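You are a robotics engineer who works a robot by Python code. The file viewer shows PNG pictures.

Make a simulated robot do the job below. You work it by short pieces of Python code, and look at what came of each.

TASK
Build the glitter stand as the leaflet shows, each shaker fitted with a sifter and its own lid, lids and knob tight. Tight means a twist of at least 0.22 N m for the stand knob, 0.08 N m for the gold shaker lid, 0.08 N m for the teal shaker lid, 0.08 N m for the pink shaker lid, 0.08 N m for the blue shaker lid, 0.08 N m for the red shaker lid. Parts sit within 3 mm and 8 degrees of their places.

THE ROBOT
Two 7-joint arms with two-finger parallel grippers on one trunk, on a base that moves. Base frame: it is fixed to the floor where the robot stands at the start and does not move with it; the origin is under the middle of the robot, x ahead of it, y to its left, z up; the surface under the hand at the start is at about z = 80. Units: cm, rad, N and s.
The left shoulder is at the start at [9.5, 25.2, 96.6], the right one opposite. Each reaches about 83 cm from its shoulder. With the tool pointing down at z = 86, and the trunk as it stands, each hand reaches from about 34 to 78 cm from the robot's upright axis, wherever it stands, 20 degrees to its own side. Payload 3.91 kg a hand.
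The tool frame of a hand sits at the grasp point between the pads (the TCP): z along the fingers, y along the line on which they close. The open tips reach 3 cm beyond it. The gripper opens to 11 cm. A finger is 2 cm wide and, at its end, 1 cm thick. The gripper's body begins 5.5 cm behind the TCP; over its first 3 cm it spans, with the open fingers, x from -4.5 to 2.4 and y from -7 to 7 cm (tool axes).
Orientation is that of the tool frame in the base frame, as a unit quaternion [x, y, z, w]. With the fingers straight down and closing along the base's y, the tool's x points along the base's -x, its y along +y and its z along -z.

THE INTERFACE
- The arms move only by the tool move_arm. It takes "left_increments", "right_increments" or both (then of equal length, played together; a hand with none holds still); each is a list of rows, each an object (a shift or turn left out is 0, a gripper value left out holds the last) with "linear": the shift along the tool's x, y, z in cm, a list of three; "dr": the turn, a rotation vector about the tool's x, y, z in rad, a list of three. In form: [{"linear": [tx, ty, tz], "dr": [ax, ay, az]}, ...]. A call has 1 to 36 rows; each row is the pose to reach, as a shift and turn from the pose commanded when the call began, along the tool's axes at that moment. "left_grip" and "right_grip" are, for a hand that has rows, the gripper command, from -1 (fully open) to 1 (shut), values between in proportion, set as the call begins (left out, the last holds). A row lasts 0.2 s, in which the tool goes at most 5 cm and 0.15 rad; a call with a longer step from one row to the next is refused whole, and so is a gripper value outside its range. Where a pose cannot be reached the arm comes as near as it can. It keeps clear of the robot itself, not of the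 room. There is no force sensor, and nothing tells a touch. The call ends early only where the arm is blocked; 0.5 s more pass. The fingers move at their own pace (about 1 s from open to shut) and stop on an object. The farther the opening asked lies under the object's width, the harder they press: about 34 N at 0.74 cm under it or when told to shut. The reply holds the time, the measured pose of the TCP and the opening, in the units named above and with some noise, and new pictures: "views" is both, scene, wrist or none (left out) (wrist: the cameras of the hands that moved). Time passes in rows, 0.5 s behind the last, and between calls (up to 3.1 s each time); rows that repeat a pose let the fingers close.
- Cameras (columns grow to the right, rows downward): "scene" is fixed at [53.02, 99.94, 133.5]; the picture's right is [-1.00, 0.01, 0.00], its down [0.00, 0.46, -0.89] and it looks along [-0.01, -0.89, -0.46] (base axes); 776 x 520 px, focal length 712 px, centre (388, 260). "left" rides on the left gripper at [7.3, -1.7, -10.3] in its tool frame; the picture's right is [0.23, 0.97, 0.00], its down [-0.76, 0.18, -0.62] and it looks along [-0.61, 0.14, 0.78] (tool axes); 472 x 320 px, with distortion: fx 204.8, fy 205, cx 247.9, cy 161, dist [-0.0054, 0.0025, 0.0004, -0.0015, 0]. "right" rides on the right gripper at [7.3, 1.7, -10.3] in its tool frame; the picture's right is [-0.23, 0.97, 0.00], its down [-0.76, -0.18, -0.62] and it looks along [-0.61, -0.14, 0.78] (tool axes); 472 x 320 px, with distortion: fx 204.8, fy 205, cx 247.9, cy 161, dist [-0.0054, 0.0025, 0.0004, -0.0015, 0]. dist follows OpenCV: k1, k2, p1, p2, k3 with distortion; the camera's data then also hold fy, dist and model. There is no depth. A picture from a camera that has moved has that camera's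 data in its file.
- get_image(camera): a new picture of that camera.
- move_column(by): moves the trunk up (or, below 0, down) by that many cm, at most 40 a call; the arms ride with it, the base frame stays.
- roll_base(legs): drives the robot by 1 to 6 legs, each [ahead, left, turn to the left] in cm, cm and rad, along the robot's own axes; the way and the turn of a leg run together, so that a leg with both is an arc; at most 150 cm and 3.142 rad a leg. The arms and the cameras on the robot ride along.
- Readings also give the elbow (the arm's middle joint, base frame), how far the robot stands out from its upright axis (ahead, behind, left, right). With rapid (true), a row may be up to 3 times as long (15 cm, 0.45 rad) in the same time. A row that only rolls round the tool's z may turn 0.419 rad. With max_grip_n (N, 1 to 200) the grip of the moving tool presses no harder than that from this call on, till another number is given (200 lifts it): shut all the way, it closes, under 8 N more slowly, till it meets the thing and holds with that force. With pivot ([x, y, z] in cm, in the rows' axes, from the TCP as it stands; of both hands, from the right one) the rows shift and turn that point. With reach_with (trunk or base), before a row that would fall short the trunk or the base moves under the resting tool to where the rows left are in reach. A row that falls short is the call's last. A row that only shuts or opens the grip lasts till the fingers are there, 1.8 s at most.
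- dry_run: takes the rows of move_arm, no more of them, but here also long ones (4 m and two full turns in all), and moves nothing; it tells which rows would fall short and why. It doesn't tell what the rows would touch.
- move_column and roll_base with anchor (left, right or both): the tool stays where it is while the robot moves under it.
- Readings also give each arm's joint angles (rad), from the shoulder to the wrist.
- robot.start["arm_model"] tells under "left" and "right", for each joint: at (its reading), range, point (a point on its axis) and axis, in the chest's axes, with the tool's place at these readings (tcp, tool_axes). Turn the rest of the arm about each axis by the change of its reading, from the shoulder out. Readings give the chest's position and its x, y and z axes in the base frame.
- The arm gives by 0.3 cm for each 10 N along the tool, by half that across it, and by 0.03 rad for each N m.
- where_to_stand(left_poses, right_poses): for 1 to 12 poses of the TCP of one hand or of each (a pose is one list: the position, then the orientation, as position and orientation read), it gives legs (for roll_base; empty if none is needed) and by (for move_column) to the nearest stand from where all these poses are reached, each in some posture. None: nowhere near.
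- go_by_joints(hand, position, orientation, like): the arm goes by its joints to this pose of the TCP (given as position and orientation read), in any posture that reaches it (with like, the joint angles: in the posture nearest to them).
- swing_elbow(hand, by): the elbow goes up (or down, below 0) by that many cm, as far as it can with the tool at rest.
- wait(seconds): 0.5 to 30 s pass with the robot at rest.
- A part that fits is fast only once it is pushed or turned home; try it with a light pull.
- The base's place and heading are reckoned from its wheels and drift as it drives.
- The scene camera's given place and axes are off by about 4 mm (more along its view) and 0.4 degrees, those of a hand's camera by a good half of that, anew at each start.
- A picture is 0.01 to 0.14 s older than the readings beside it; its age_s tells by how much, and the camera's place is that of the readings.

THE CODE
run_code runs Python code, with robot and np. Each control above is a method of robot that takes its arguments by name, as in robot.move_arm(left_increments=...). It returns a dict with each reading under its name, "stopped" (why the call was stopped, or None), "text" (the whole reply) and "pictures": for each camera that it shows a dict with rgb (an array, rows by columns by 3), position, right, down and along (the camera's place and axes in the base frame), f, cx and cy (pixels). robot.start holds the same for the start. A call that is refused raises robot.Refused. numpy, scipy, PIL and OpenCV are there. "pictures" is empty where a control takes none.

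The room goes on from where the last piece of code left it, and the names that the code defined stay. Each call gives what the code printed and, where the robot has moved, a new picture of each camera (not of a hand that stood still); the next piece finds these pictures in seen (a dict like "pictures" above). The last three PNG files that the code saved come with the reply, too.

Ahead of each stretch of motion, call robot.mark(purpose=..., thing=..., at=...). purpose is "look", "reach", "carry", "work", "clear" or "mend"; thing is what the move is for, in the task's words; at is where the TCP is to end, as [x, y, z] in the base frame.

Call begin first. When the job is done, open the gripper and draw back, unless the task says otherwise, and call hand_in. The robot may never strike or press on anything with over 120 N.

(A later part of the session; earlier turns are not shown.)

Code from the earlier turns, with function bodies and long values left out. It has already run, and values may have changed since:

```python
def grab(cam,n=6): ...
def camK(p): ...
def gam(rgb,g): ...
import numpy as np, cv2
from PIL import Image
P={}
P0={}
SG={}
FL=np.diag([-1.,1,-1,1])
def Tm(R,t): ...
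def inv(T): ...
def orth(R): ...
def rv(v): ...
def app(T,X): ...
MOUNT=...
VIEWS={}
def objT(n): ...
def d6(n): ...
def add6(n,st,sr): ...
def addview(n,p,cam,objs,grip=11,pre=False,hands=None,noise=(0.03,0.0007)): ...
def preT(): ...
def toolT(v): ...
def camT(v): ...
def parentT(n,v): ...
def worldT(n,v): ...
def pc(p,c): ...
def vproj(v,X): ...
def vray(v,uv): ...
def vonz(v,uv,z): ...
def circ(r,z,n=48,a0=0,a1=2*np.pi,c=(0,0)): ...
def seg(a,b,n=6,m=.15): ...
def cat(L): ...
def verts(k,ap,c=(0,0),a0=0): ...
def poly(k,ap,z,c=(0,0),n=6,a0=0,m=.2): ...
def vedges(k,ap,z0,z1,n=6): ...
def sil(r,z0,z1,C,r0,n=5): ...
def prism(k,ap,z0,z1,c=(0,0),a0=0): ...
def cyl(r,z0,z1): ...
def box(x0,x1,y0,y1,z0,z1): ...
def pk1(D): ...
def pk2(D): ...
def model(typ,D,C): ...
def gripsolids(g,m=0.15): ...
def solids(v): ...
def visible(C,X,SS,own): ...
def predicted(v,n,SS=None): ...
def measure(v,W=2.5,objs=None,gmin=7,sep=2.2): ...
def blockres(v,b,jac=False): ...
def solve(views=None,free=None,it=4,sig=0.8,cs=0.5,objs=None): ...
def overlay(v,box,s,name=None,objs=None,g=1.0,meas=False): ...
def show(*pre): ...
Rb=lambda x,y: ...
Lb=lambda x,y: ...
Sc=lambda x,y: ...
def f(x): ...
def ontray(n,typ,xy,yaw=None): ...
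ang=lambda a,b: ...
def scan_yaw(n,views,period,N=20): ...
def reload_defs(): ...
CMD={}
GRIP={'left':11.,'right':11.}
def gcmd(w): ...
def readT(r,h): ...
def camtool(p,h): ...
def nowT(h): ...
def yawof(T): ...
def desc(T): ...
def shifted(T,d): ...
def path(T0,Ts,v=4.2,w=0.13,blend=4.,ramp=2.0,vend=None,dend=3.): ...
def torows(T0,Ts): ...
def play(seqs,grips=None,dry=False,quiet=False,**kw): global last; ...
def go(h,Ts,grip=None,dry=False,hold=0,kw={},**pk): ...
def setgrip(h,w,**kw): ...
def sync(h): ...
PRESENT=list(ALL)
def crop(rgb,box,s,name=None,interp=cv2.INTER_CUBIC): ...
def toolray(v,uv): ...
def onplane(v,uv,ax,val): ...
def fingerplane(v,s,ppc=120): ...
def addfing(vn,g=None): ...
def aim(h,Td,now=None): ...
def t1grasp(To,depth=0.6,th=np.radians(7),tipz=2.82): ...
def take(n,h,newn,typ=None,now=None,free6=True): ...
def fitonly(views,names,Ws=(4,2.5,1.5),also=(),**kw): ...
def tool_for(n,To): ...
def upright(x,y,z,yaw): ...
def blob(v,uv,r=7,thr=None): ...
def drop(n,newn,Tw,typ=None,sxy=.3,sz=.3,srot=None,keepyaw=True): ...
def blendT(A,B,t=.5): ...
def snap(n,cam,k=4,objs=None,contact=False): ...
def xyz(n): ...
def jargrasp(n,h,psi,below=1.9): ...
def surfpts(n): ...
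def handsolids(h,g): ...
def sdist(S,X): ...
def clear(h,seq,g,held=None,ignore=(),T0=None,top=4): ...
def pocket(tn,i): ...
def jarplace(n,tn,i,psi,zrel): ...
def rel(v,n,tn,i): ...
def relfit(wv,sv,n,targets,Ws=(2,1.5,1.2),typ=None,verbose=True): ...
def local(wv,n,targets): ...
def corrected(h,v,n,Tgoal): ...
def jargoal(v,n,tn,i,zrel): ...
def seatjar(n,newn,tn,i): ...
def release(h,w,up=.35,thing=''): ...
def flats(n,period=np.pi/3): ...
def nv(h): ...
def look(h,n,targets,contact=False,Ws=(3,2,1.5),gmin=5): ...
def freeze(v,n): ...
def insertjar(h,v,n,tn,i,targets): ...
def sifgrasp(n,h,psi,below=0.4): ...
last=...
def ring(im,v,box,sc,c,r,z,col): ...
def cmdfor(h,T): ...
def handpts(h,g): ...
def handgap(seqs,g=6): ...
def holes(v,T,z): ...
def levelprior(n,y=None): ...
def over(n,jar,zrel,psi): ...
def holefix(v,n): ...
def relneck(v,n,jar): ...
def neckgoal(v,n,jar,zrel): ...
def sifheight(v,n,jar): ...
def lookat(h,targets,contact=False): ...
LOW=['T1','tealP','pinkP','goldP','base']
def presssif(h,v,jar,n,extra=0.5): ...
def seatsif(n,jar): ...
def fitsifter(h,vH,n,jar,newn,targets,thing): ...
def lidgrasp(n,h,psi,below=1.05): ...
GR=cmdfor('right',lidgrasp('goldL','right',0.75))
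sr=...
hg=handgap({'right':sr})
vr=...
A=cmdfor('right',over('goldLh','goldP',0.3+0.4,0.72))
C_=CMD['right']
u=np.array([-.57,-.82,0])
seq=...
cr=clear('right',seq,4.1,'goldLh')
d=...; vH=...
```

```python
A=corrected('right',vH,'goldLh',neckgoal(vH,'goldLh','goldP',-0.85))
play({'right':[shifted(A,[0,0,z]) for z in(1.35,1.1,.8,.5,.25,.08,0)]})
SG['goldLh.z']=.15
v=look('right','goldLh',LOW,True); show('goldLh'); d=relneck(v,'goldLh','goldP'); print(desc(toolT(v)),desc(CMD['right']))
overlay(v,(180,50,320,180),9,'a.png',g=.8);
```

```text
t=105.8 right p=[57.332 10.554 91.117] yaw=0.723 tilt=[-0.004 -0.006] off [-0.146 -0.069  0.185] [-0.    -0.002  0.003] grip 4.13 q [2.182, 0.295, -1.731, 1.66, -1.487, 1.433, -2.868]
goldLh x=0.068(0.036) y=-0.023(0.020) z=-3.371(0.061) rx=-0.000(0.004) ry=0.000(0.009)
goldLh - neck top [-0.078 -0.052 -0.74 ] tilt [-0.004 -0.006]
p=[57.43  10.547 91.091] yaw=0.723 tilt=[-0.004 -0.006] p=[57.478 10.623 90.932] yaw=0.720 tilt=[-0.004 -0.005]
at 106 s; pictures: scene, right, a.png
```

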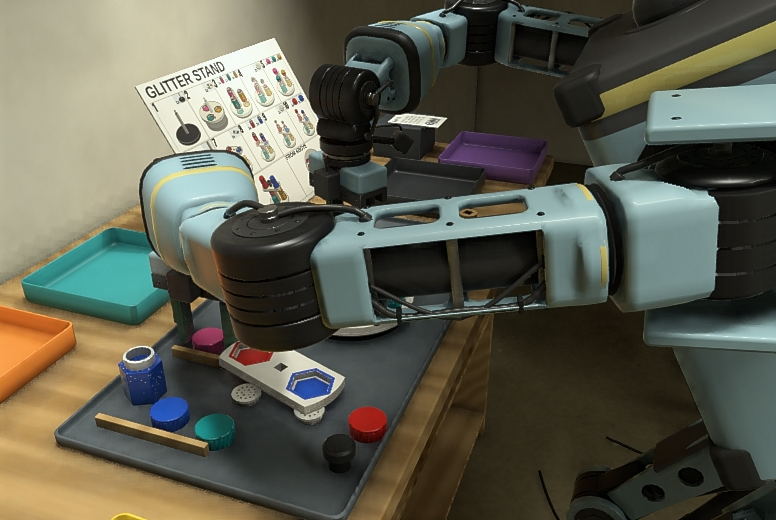

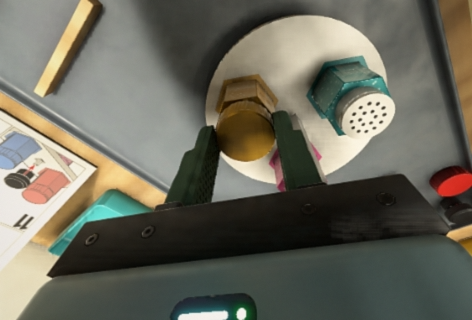

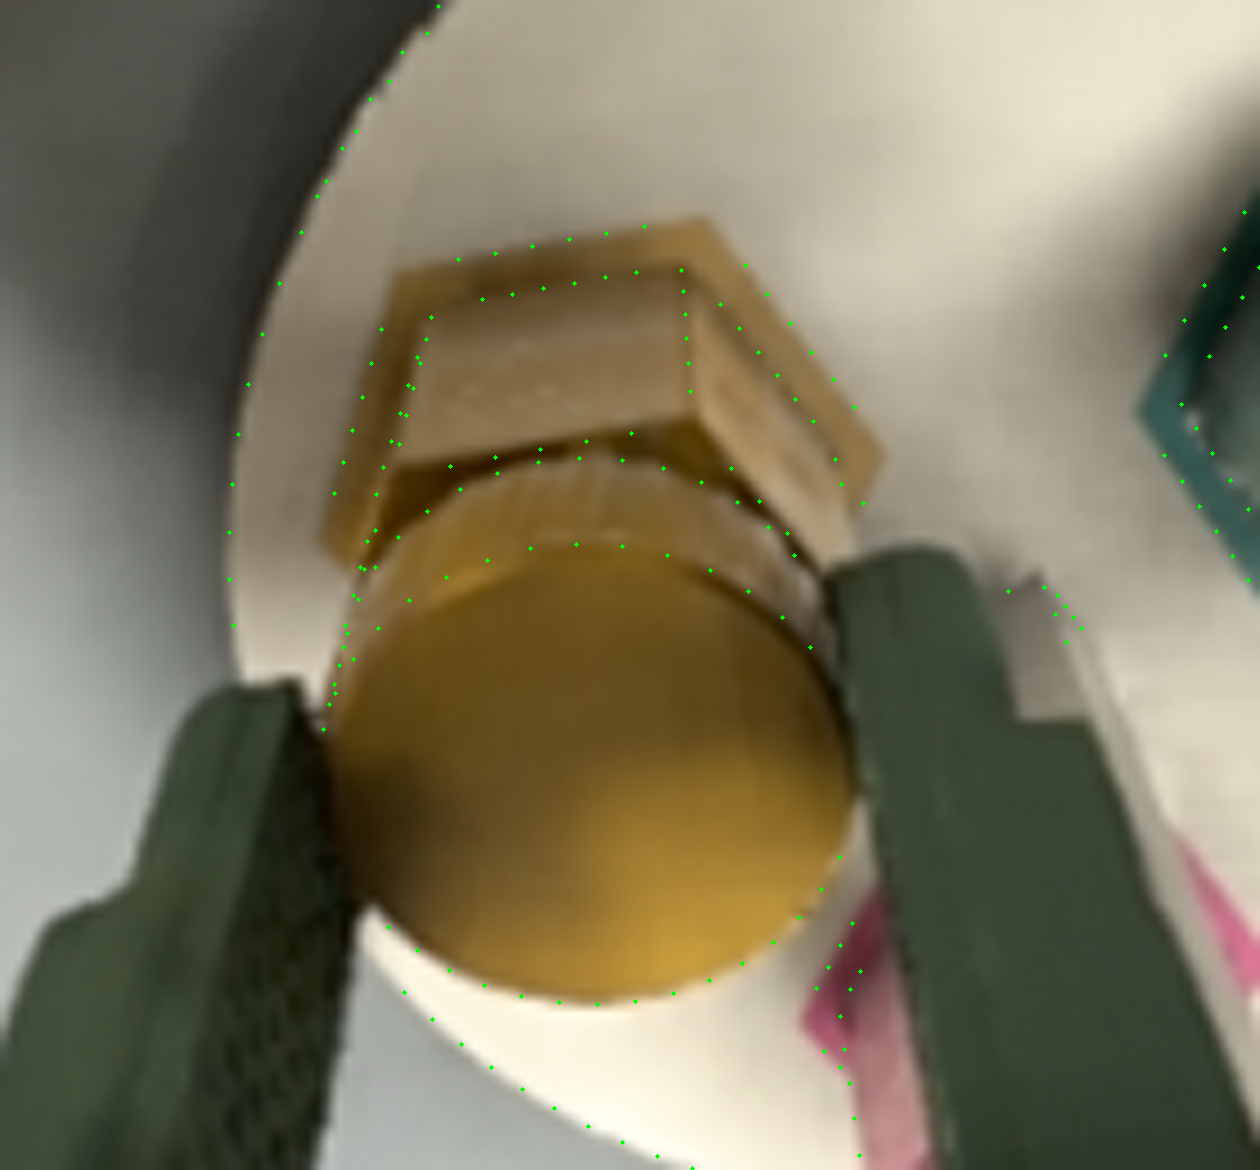

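```python
def turnseq(h,piv,ang,dz,step=.145,dxy=(0,0),ramp=1.5):
    """turn clockwise by ang about the upright axis through piv (tool frame), sinking by dz"""
    C_=CMD[h]; c=app(C_,piv); n=int(np.ceil(abs(ang)/step+ramp)); vel=1/(n-ramp); out=[]
    for k in range(1,n+1):
        u=vel*k*k/(2*ramp) if k<ramp else (1-vel*(n-k)**2/(2*ramp) if k>n-ramp else vel*(k-ramp/2))
        R=rv([0,0,-ang*u]); w=min(1,k/3); out.append(Tm(R,c-R@c+[dxy[0]*w,dxy[1]*w,-dz*u])@C_)
    return out
def standpose(v,names=None):
    """how the stand lies against the model, seen in view v with the arm's own pose taken as true"""
    k='v'+v['n']; D=v['T0']@inv(MOUNT[v['cam']])@inv(toolT(v)); c=xyz('T1'); print('stand moved',(app(D,c)-c).round(3),'turned %.4f'%np.arctan2(D[1,0],D[0,0]))
robot.mark(purpose='work',thing='gold shaker lid (screw on)',at=(CMD['right'][:3,3]-[0,0,.3]).round(1).tolist())
piv=FL[:3,:3]@np.array([.055,-.015,-3.33])
# level the aim first (its tilt would wobble with the turn)
sq=turnseq('right',piv,2.9,0.14,step=.25,dxy=(.05,.04))
try: play({'right':sq})
except robot.Refused as e:
    print(e); play({'right':turnseq('right',piv,2.9,0.14,dxy=(.05,.04))})
v=look('right','goldLh',LOW,True); show('goldLh','v'+v['n']); d=relneck(v,'goldLh','goldP'); print(desc(toolT(v)),desc(CMD['right'])); standpose(v)
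overlay(v,(130,0,370,200),5,'a.png',g=.8);
```

```text
t=109.1 right p=[57.661 10.72  90.845] yaw=-2.186 tilt=[0.    0.003] off [0.004 0.017 0.054] [-0.003 -0.003 -0.006] grip 4.13 q [2.276, 0.269, -1.847, 1.646, -1.389, 1.34, 0.017]
goldLh x=-0.026(0.041) y=-0.054(0.022) z=-3.306(0.067) rx=0.000(0.004) ry=0.004(0.009)
vR128 t0=-0.074(0.008) r0=0.001(0.001) t1=0.021(0.011) r1=-0.000(0.001) t2=-0.076(0.020) r2=0.000(0.001)
goldLh - neck top [ 0.     0.088 -0.844] tilt [0.004 0.001]
p=[57.635 10.647 90.921] yaw=-2.186 tilt=[0.    0.003] p=[57.656 10.703 90.792] yaw=-2.180 tilt=[0.003 0.005]
stand moved [ 0.029  0.071 -0.078] turned 0.0001
at 109 s; pictures: scene, right, a.png
```

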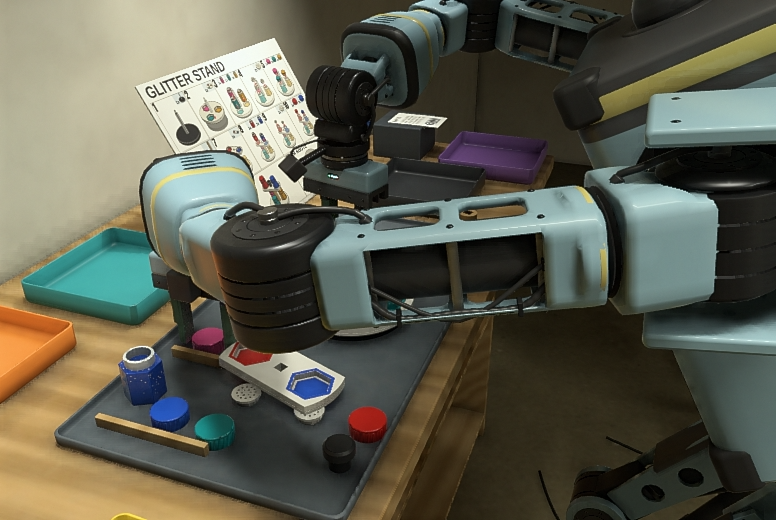

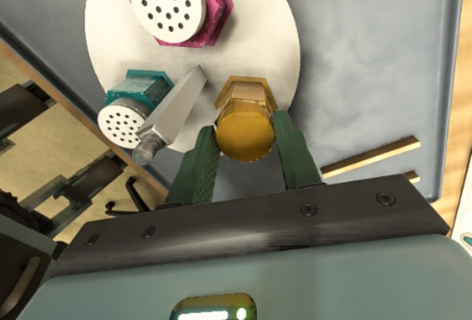

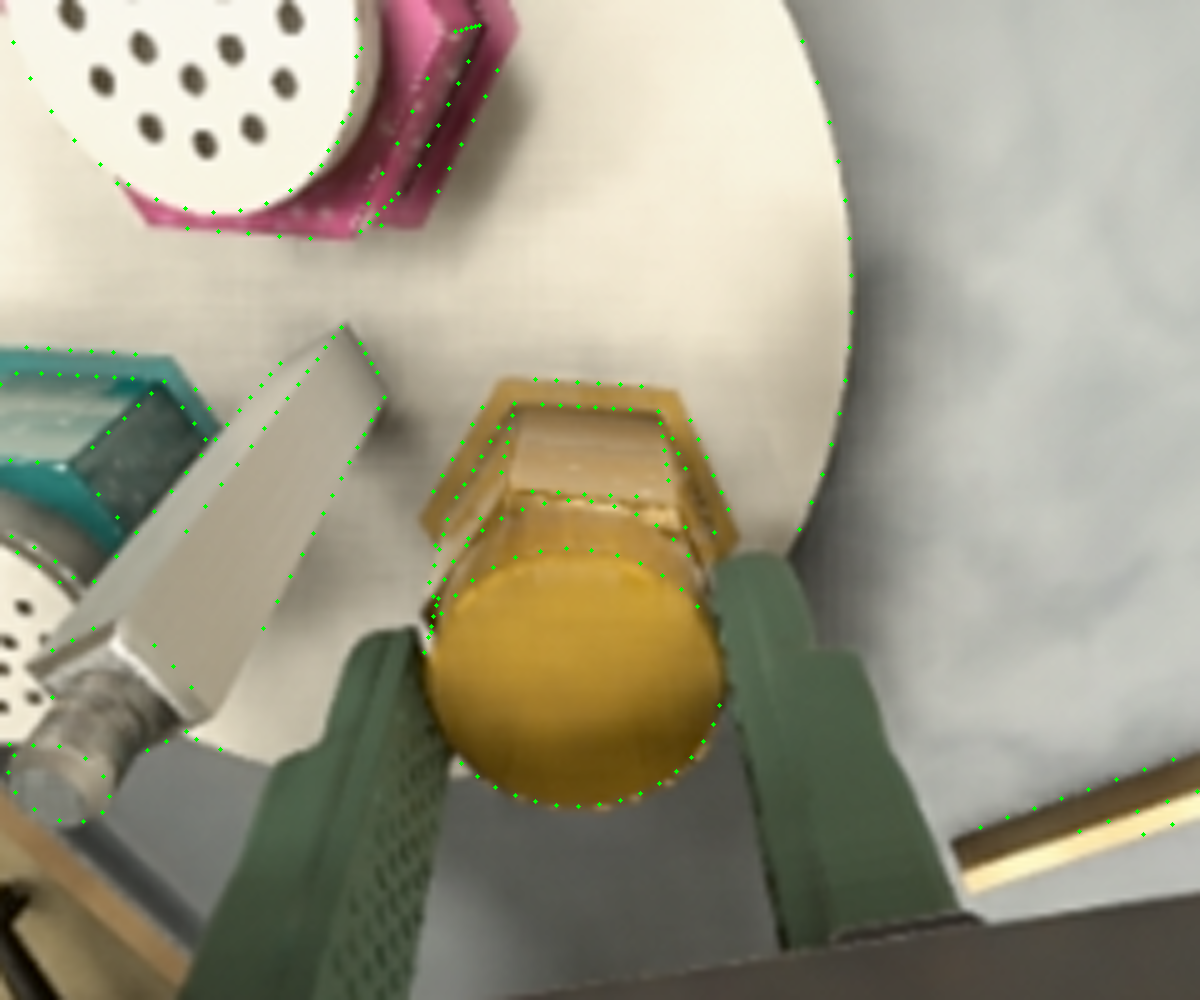

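```python
def bodyfit(v,names,static):
    """yaw and place of stand parts in this view, the view itself fixed by the arm's pose and the things on the tray"""
    keep=dict(P); k='v'+v['n']; sv={n+'.'+a:(P0[n+'.'+a],SG[n+'.'+a]) for n in names for a in('x','y','yaw')}
    for kk in sv: P0[kk]=P[kk]; SG[kk]=.3 if kk[-1]!='w' else .1
    for W in(4,2.5,1.5):
        measure(v,W,gmin=5); solve([v['n']],free=lambda q:q.startswith(k+'.') or q in sv,cs=W/3,objs=list(names)+list(static))
    out={n:np.array([P[n+'.'+a]-keep[n+'.'+a] for a in('x','y','yaw')]) for n in names}
    print(' | '.join('%s %s'%(n,out[n].round(3)) for n in names))
    P.update(keep)
    for kk,(a,b) in sv.items(): P0[kk]=a; SG[kk]=b
    return out
def ribs(v,n,name=None):
    T=worldT(n,v); Cl=app(inv(T),camT(v)[:3,3]); a0=np.arctan2(Cl[1],Cl[0]); a=a0+np.linspace(-1,1,400); z=np.linspace(1.3,.25,30)
    X=np.stack([P['l.r']*np.cos(a)[None]+0*z[:,None],P['l.r']*np.sin(a)[None]+0*z[:,None],z[:,None]+0*a[None]],-1).reshape(-1,3)
    uv=vproj(v,app(T,X)).reshape(30,400,2).astype(np.float32); g=cv2.remap(v['img'].mean(2),uv[...,0],uv[...,1],cv2.INTER_CUBIC).mean(0)
    from scipy.ndimage import gaussian_filter1d as gf
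    g=(g-gf(g,14))/gf(g,14)*np.hanning(400); Ns=np.arange(16,90); F=np.array([(g*np.exp(-1j*N*(a-a0))).sum() for N in Ns]); j=np.abs(F).argmax()
    return Ns[j],round(float(np.abs(F[j])),2),dict(zip(Ns,F))
print([ribs(VIEWS[n],'goldLh')[:2] for n in('R126','R127','R128')])
play({'right':turnseq('right',FL[:3,:3]@np.array([.02,-.03,-3.33]),1.95,0.11,step=.25)})
v=look('right','goldLh',LOW,True); show('goldLh'); d=relneck(v,'goldLh','goldP'); print(desc(toolT(v)),desc(CMD['right'])); standpose(v)
bodyfit(v,['T1','goldP','base'],['spc','red','t2','pinkL']); print(ribs(v,'goldLh')[:2])
overlay(v,(130,0,370,200),5,'a.png',g=.8);
```

```text
[(np.int64(48), 1.85), (np.int64(51), 1.3), (np.int64(25), 1.86)]
t=111.3 right p=[57.519 10.444 90.846] yaw=2.153 tilt=[-0.001 -0.003] off [-0.055 -0.222  0.165] [-0.005  0.001 -0.   ] grip 4.13 q [2.382, 0.241, -1.974, 1.658, -1.297, 1.227, 1.946]
goldLh x=0.042(0.037) y=-0.015(0.021) z=-3.285(0.062) rx=-0.000(0.004) ry=-0.003(0.008)
goldLh - neck top [-0.006 -0.035 -0.889] tilt [ 0.002 -0.002]
p=[57.589 10.537 90.855] yaw=2.153 tilt=[-0.001 -0.003] p=[57.573 10.666 90.682] yaw=2.153 tilt=[ 0.004 -0.004]
stand moved [-0.071 -0.094 -0.01 ] turned -0.0002
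T1 [-0.006  0.01  -0.001] | goldP [-0.033  0.022 -0.076] | base [-0.03   0.087 -0.001]
(np.int64(24), 1.27)
at 111 s; pictures: scene, right, a.png
```

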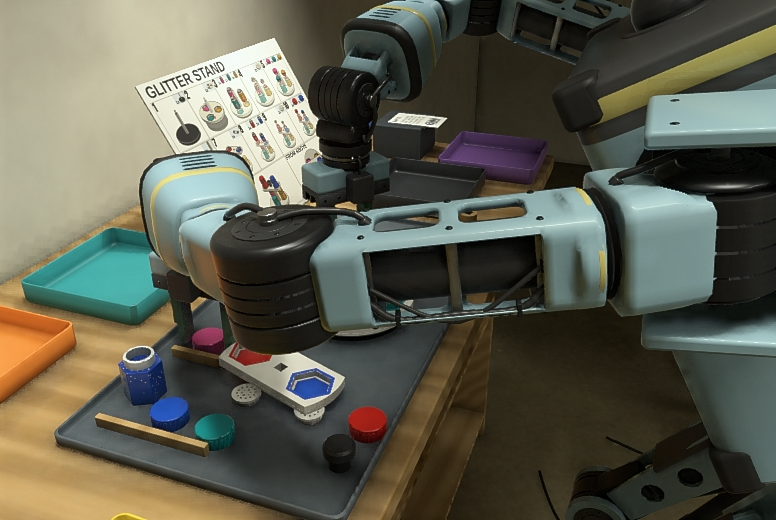

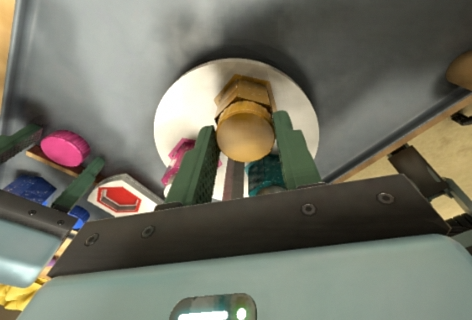

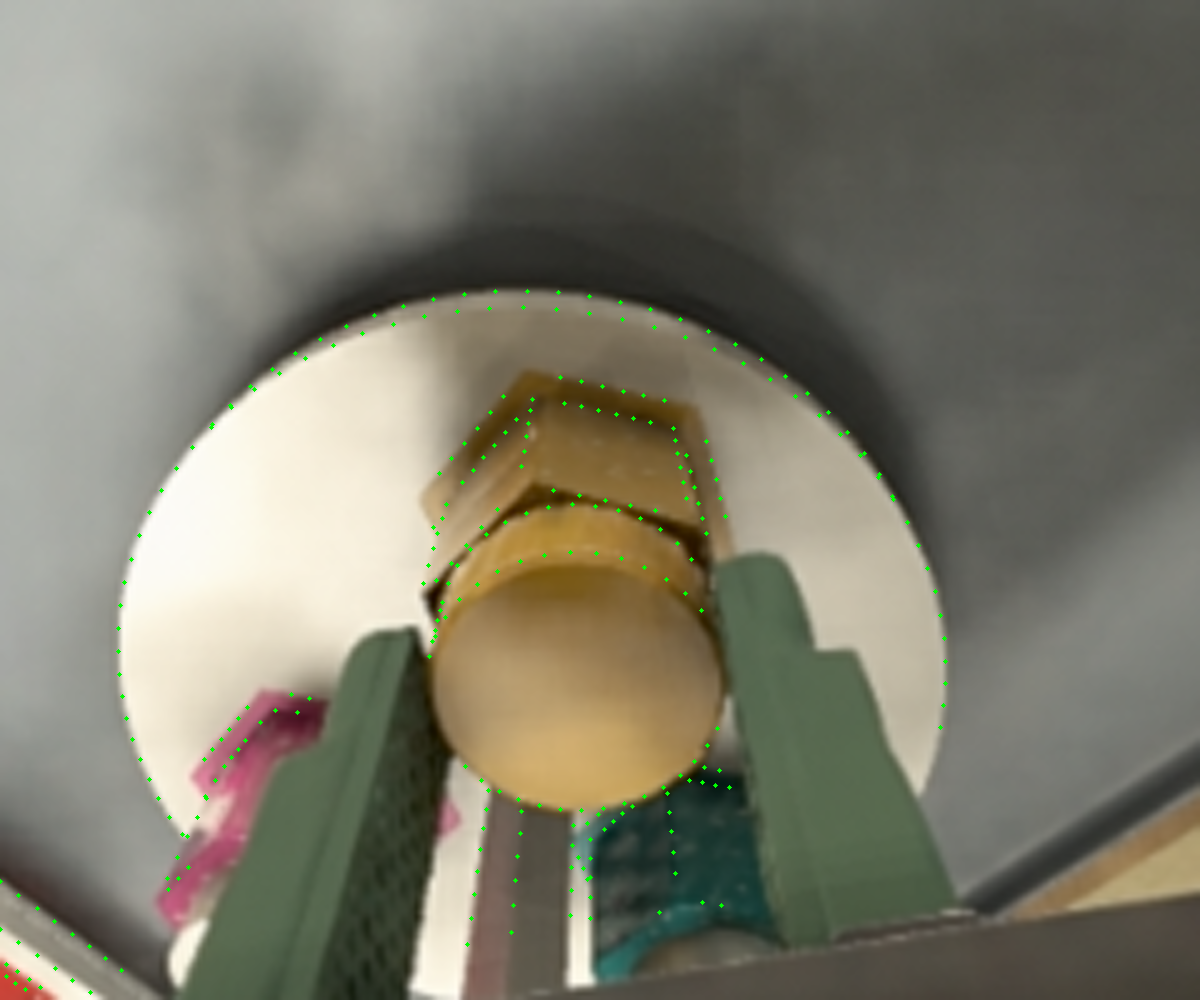

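```python
def unwrap(v,n,T=None,r=None,z0=1.5,z1=-.2):
    T=worldT(n,v) if T is None else T; r=r or P['l.r']; Cl=app(inv(T),camT(v)[:3,3]); a=np.arctan2(Cl[1],Cl[0])+np.linspace(-1.2,1.2,1200); z=np.linspace(z0,z1,170)
    X=np.stack([r*np.cos(a)[None]+0*z[:,None],r*np.sin(a)[None]+0*z[:,None],z[:,None]+0*a[None]],-1).reshape(-1,3)
    uv=vproj(v,app(T,X)).reshape(170,1200,2).astype(np.float32); g=cv2.remap(v['img'].mean(2),uv[...,0],uv[...,1],cv2.INTER_LANCZOS4)
    b=cv2.GaussianBlur(g,(0,0),sigmaX=35,sigmaY=3); return np.clip(128+900*(g-b)/b,0,255).astype(np.uint8)
vv=addview('tmpv',grab('right',30),'right',[]); vv['T0']=v['T0']
Image.fromarray(np.vstack([unwrap(VIEWS[n],'goldLh') for n in('R126','R127','R128',v['n'],'tmpv')])).save('a.png'); del VIEWS['tmpv']
for n in('R126','R127','R128',v['n']):
    F=ribs(VIEWS[n],'goldLh')[2]; print(n,[(N,round(abs(F[N]),2),round(np.angle(F[N]),2)) for N in(24,48)])
print(last['text'])
```

```text
R126 [(24, np.float64(0.37), np.float64(-2.79)), (48, np.float64(1.75), np.float64(0.44))]
R127 [(24, np.float64(0.11), np.float64(-2.25)), (48, np.float64(0.95), np.float64(0.61))]
R128 [(24, np.float64(1.71), np.float64(-1.58)), (48, np.float64(0.45), np.float64(2.59))]
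R129 [(24, np.float64(1.27), np.float64(-1.29)), (48, np.float64(0.36), np.float64(-0.76))]
time_s: 111.3
left_position: [75.14, 23.84, 83.99]
left_orientation: [-0.564, 0.826, -0.001, 0.002]
left_grip_width: 5.61
left_joint angles: [1.934, 0.424, -1.557, 1.255, 1.452, -1.484, 2.391]
left_elbow: [60.72, 50.97, 106.07]
right_position: [57.7, 10.58, 90.8]
right_orientation: [0.88, -0.474, 0.003, -0.001]
right_grip_width: 4.13
right_joint angles: [2.382, 0.241, -1.974, 1.658, -1.297, 1.227, 1.946]
right_elbow: [38.43, -11.77, 118.93]
right joints allow a turn about the tool's z of: [1.396, -4.887]
trunk travel left (down, up): [-37.4, 14.0]
robot x, y, heading: [12.46, 30.45, -0.358]
stands out: [66.6, 30.1, 43.0, 37.3]
chest position: [17.41, 28.5, 111.7]
chest axes: [[0.8182, -0.3025, -0.4889], [0.3468, 0.9379, 0.0002], [0.4585, -0.1697, 0.8724]]
at 111 s; pictures: a.png
```

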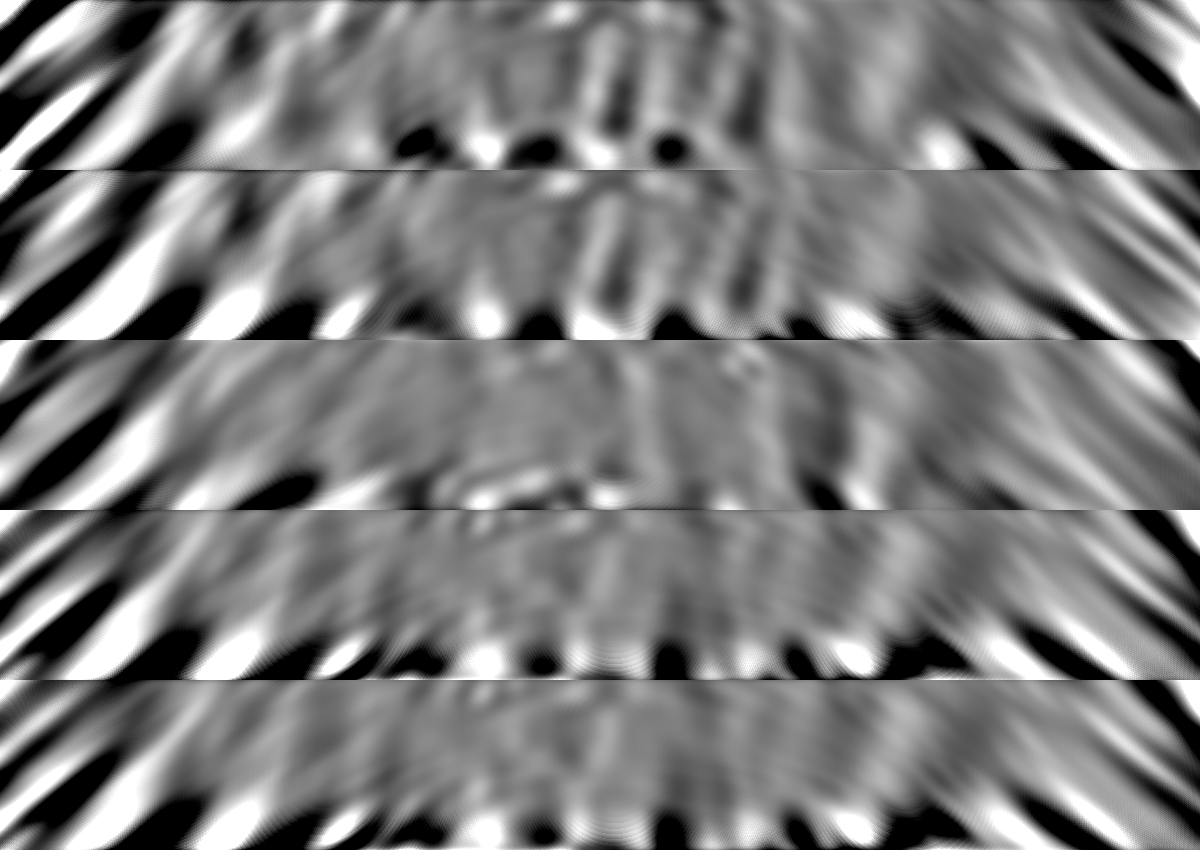

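```python
play({'right':turnseq('right',FL[:3,:3]@np.array([.02,-.03,-3.33]),0.98,0.04,step=.2)})
v=look('right','goldLh',LOW,True); show('goldLh'); d=relneck(v,'goldLh','goldP'); print(desc(toolT(v)),desc(CMD['right'])); standpose(v)
bodyfit(v,['T1','goldP','base'],['spc','red','t2','pinkL'])
Image.fromarray(np.vstack([unwrap(VIEWS[n],'goldLh') for n in('R127','R129',v['n'])])).save('b.png')
overlay(v,(130,0,370,200),5,'a.png',g=.8);
```

```text
t=113.0 right p=[57.501 10.701 90.715] yaw=1.172 tilt=[-0.004 -0.006] off [-0.046 -0.009  0.073] [-0.002  0.    -0.001] grip 4.13 q [2.436, 0.208, -2.061, 1.658, -1.234, 1.154, 2.909]
goldLh x=0.069(0.037) y=-0.019(0.020) z=-3.333(0.063) rx=0.000(0.004) ry=-0.001(0.009)
goldLh - neck top [-0.014  0.019 -1.021] tilt [-0.003 -0.006]
p=[57.516 10.588 90.772] yaw=1.172 tilt=[-0.004 -0.006] p=[57.547 10.71  90.642] yaw=1.173 tilt=[-0.002 -0.006]
stand moved [-0.014  0.114 -0.057] turned -0.0003
T1 [-0.007  0.101 -0.001] | goldP [-0.025  0.125 -0.073] | base [-0.035  0.015 -0.002]
at 113 s; pictures: scene, right, b.png, a.png
```

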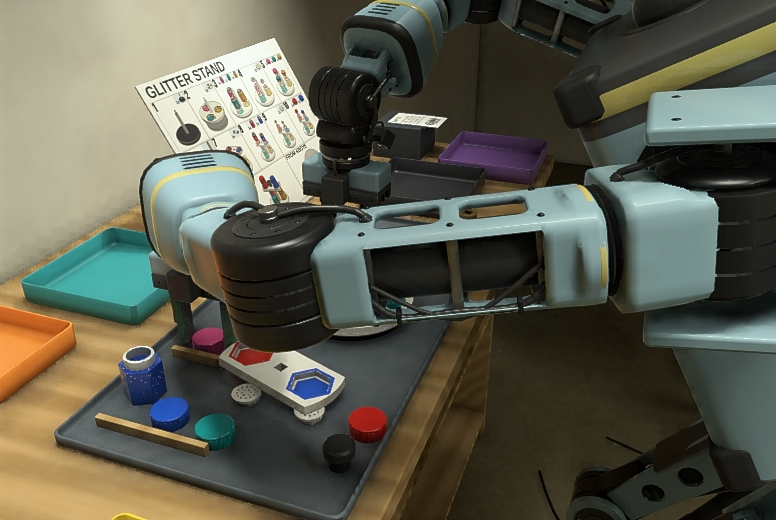

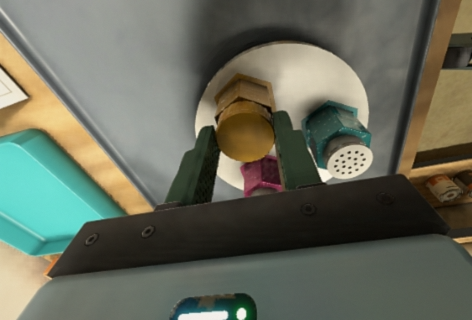

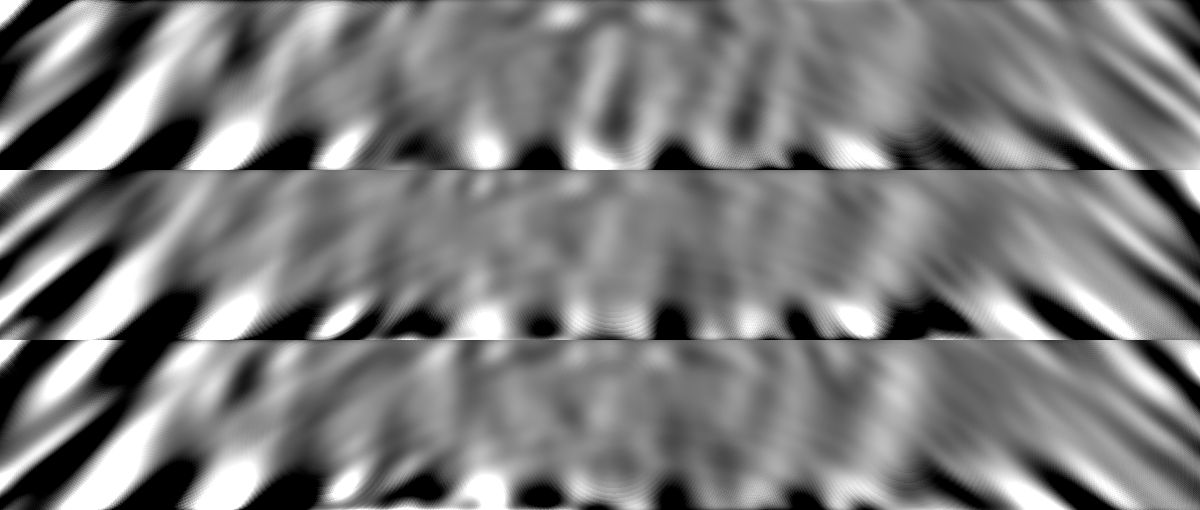

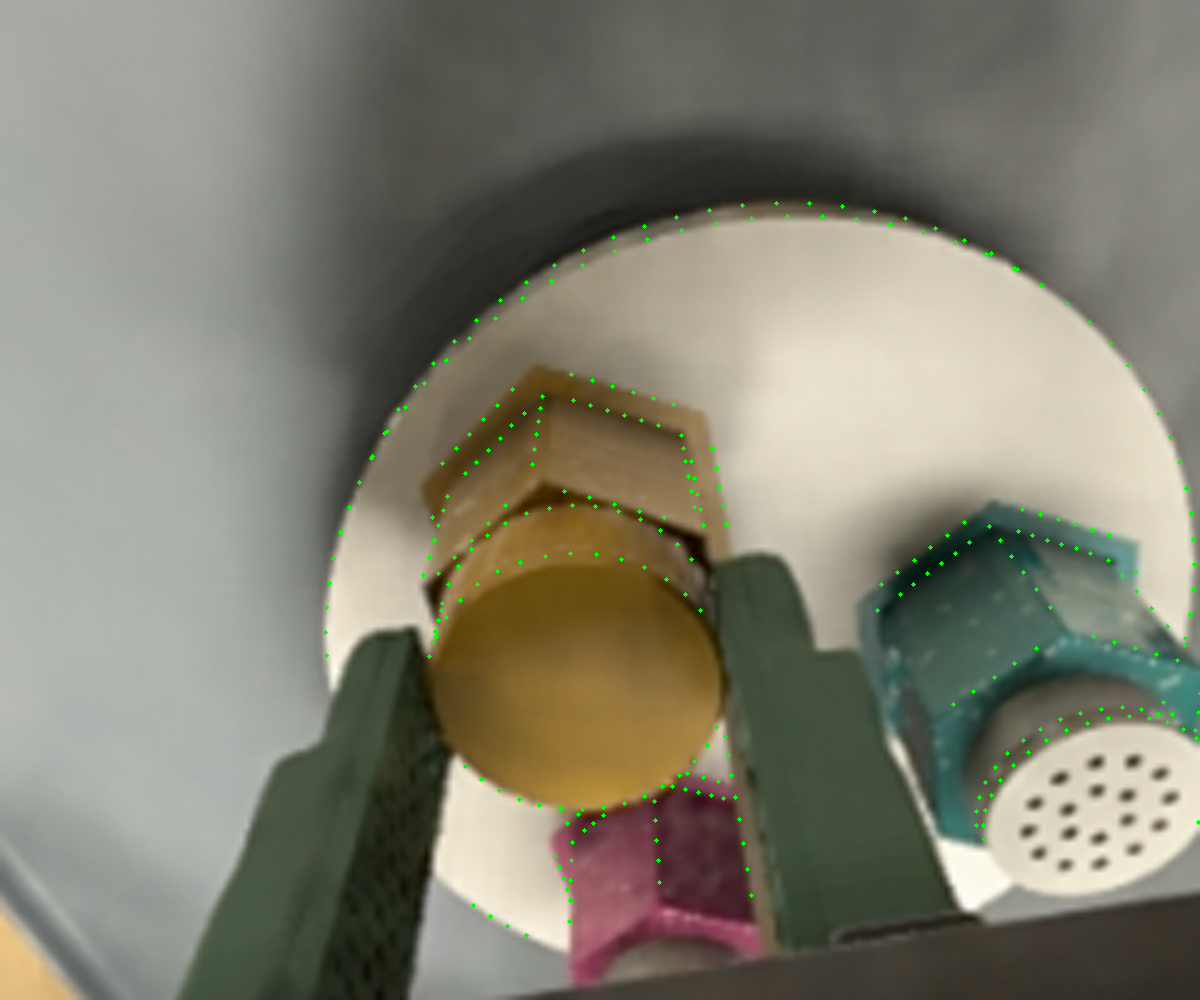

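```python
def yawfine(h): return yawof(nowT(h))
def springback(h,w=5.0):
    y0=yawfine(h); T0=nowT(h); play({h:[CMD[h]]},{h:w},quiet=True); y1=yawfine(h); d=(y1-y0+np.pi)%(2*np.pi)-np.pi
    print('opened',GRIP[h],'hand sprang on by %.4f rad -> %.3f N m; shift'%(-d,-d/0.03),(nowT(h)[:3,3]-T0[:3,3]).round(3)); return -d/0.03
drop('goldLh','goldLP',worldT('goldLh',v),sxy=.05,sz=.2)
springback('right')
vo=lookat('right',LOW,True); fitonly([vo['n']],['goldLP'],Ws=(2,1.5)); print('lid over neck',xyz('goldLP')-xyz('goldP')-[0,0,P['j.h']])
sq=turnseq('right',np.zeros(3),-1.6,-0.05,step=.3); print(clear('right',sq,5.0,ignore=['goldLP']))
overlay(vo,(130,0,400,200),5,'a.png',g=.8);
```

```text
opened 5.0 hand sprang on by 0.0031 rad -> 0.104 N m; shift [ 0.15  -0.096 -0.096]
lid over neck [-0.029 -0.007 -1.025]
[(0.48, 'goldP', 'tip', 2), (0.63, 'base', 'fing', 6), (0.7, 'sifG', 'tip', 0), (2.23, 'pinkP', 'tip', 5)]
at 114 s; pictures: scene, right, a.png
```

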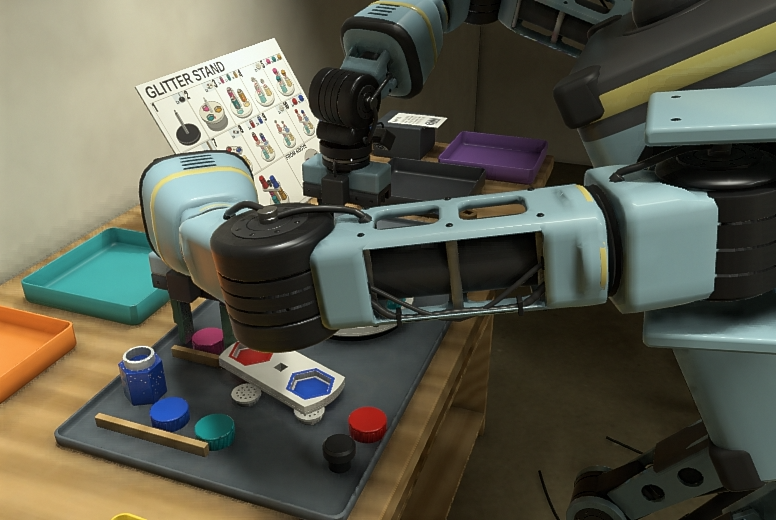

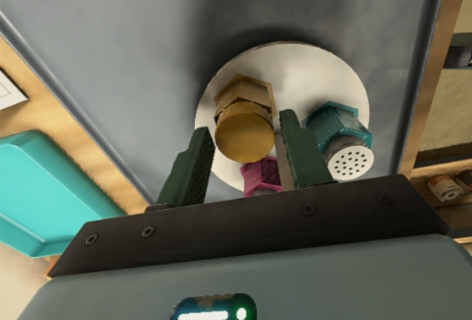

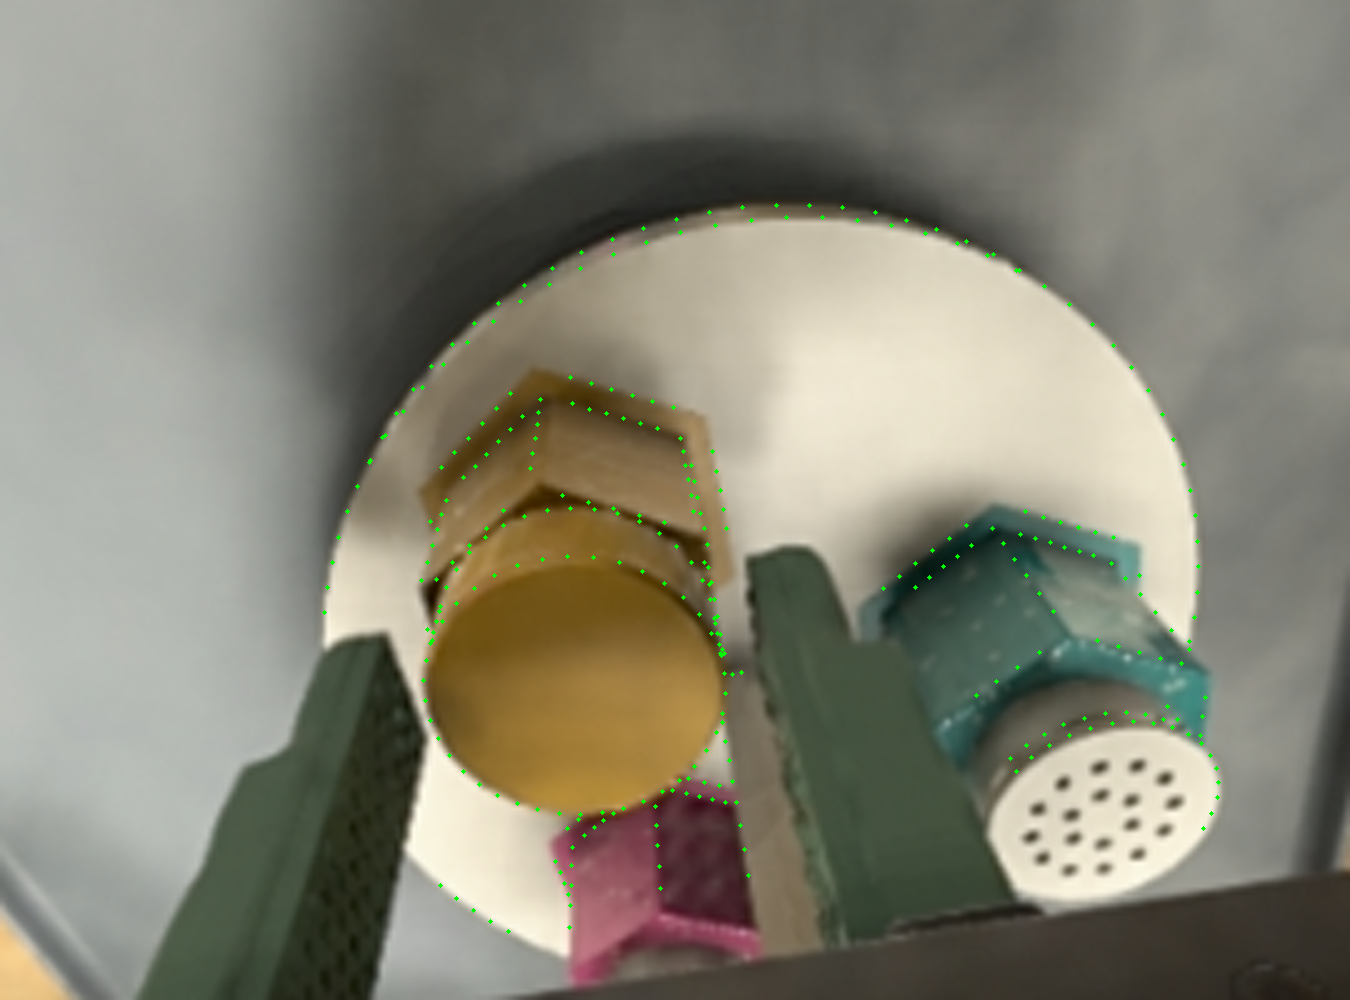

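```python
def recentre(h,v,n):
    """shift of the aim that puts the tool's axis on the placed round part n"""
    d=xyz(n)-toolT(v)[:3,3]; return d[:2]
dxy=recentre('right',vo,'goldLP'); print(dxy)
play({'right':turnseq('right',np.zeros(3),-1.6,-0.03,step=.35,dxy=dxy)})
setgrip('right',0)
va=lookat('right',LOW,True); take('goldLP','right','goldLh',now=toolT(va)); levelprior('goldLh',-.02); SG['goldLh.z']=.1
va['objs']=list(PRESENT); fitonly([va['n']],['goldLh'],Ws=(2,1.5)); show('goldLh'); piv=FL[:3,:3]@xyz('goldLh')
play({'right':turnseq('right',piv,1.6,0.07,step=.22)})
v=look('right','goldLh',LOW,True); show('goldLh'); d=relneck(v,'goldLh','goldP'); print(desc(toolT(v)),desc(CMD['right'])); standpose(v)
bodyfit(v,['T1','goldP','base'],['spc','red','t2','pinkL'])
Image.fromarray(np.vstack([unwrap(a,'goldLh',z0=.8,z1=-.4) for a in(va,v)])).save('b.png')
overlay(v,(130,0,400,200),5,'a.png',g=.8);
```

```text
[0.061 0.012]
t=115.4 right p=[57.447 10.657 90.674] yaw=2.779 tilt=[ 0.005 -0.001] off [-0.161 -0.066  0.002] [-0.001  0.     0.006] grip 5.0 q [2.328, 0.255, -1.927, 1.651, -1.339, 1.264, 1.328]
t=116.3 right p=[57.432 10.687 90.693] yaw=2.779 tilt=[ 0.004 -0.001] off [-0.176 -0.036  0.021] [-0.002  0.001  0.006] grip 4.06 q [2.328, 0.253, -1.927, 1.651, -1.339, 1.264, 1.328]
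goldLh x=0.048(0.034) y=-0.012(0.021) z=-3.245(0.057) rx=-0.000(0.004) ry=-0.002(0.008)
t=118.5 right p=[57.4   10.731 90.555] yaw=1.180 tilt=[-0.004  0.   ] off [-0.123 -0.004 -0.047] [-0.003  0.006  0.007] grip 4.06 q [2.429, 0.208, -2.054, 1.655, -1.236, 1.161, 2.901]
goldLh x=-0.024(0.034) y=-0.010(0.021) z=-3.217(0.058) rx=0.000(0.004) ry=-0.003(0.008)
goldLh - neck top [-0.166  0.007 -1.186] tilt [-0.002 -0.001]
p=[57.428 10.66  90.491] yaw=1.181 tilt=[-0.004 -0.   ] p=[57.523 10.735 90.602] yaw=1.173 tilt=[-0.002 -0.006]
stand moved [-0.027  0.072  0.064] turned -0.0007
T1 [-0.046  0.08  -0.035] | goldP [-0.112  0.133  0.043] | base [-0.064  0.027 -0.005]
at 118 s; pictures: scene, right, b.png, a.png
```

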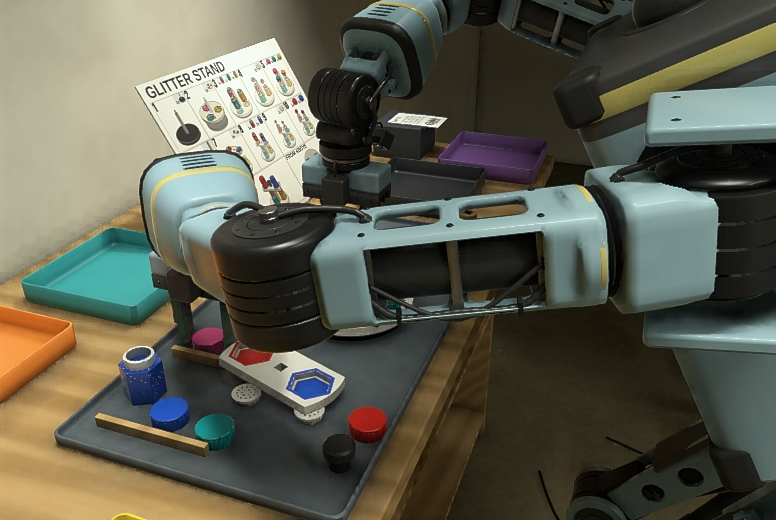

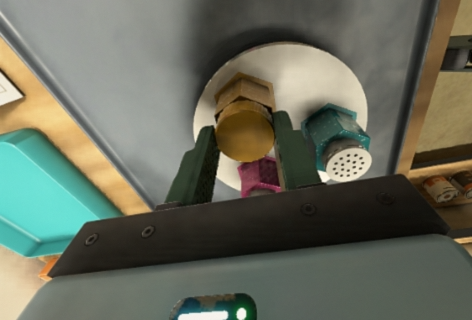

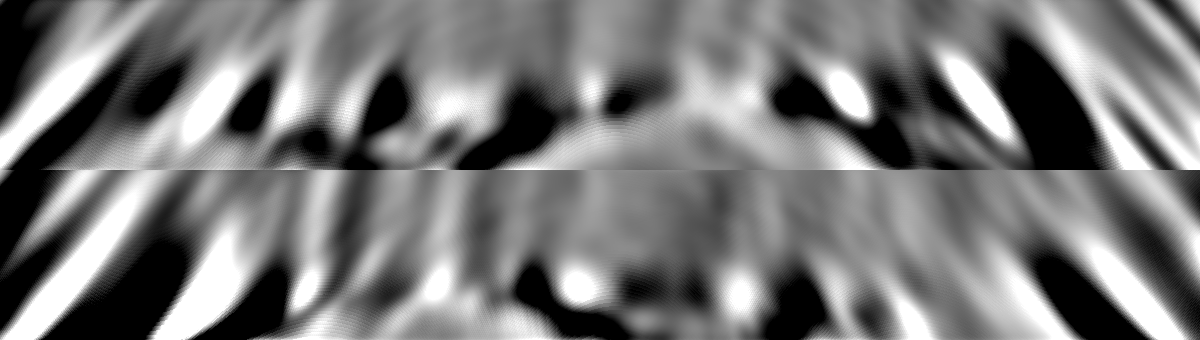

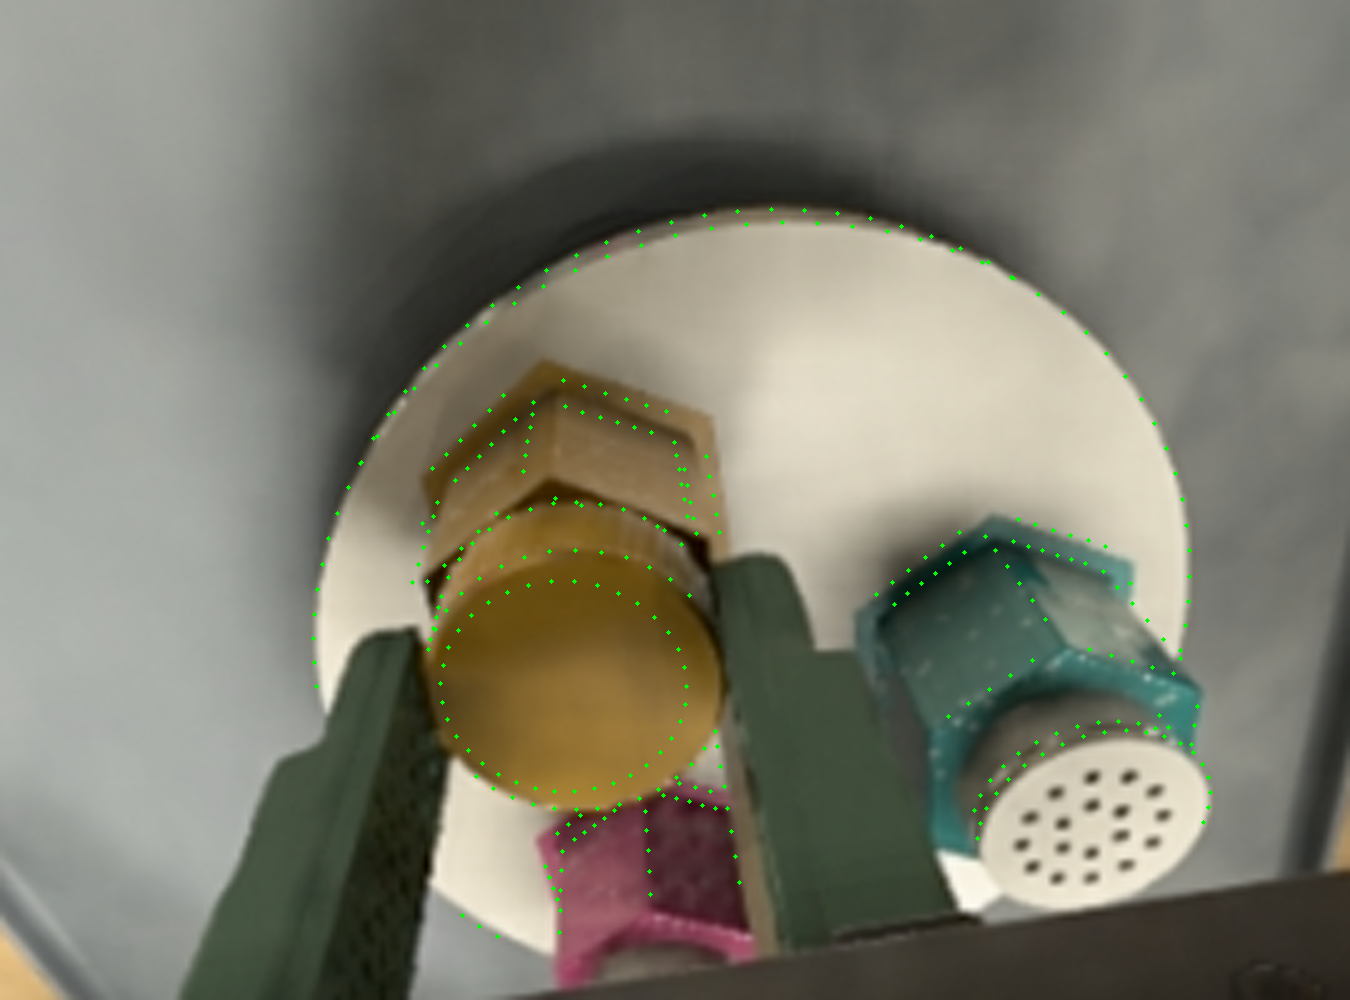

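```python
va=v; va['img']=grab('right',12)['f32']
play({'right':turnseq('right',piv,0.085,0.0,step=.04,ramp=1)})
v=look('right','goldLh',LOW,True); v['img']=grab('right',12)['f32']
Tl=worldT('goldLh',v); Th=inv(toolT(v))@Tl
Image.fromarray(np.vstack([unwrap(a,None,T=toolT(a)@Th,z0=1.2,z1=-.3) for a in(va,v)])).save('b.png')
Image.fromarray(np.hstack([crop(gam(a['img'].astype(np.uint8),.7),(195,55,305,170),7) for a in(va,v)])).save('a.png')
print('hand turned',yawof(va['raw'])-yawof(v['raw']))
```

```text
t=119.4 right p=[57.479 10.588 90.525] yaw=1.099 tilt=[-0.002 -0.005] off [-0.041 -0.151 -0.077] [-0.     0.     0.011] grip 4.06 q [2.433, 0.201, -2.073, 1.655, -1.227, 1.141, 2.978]
hand turned 0.08167579761908339
at 119 s; pictures: scene, right, b.png, a.png
```

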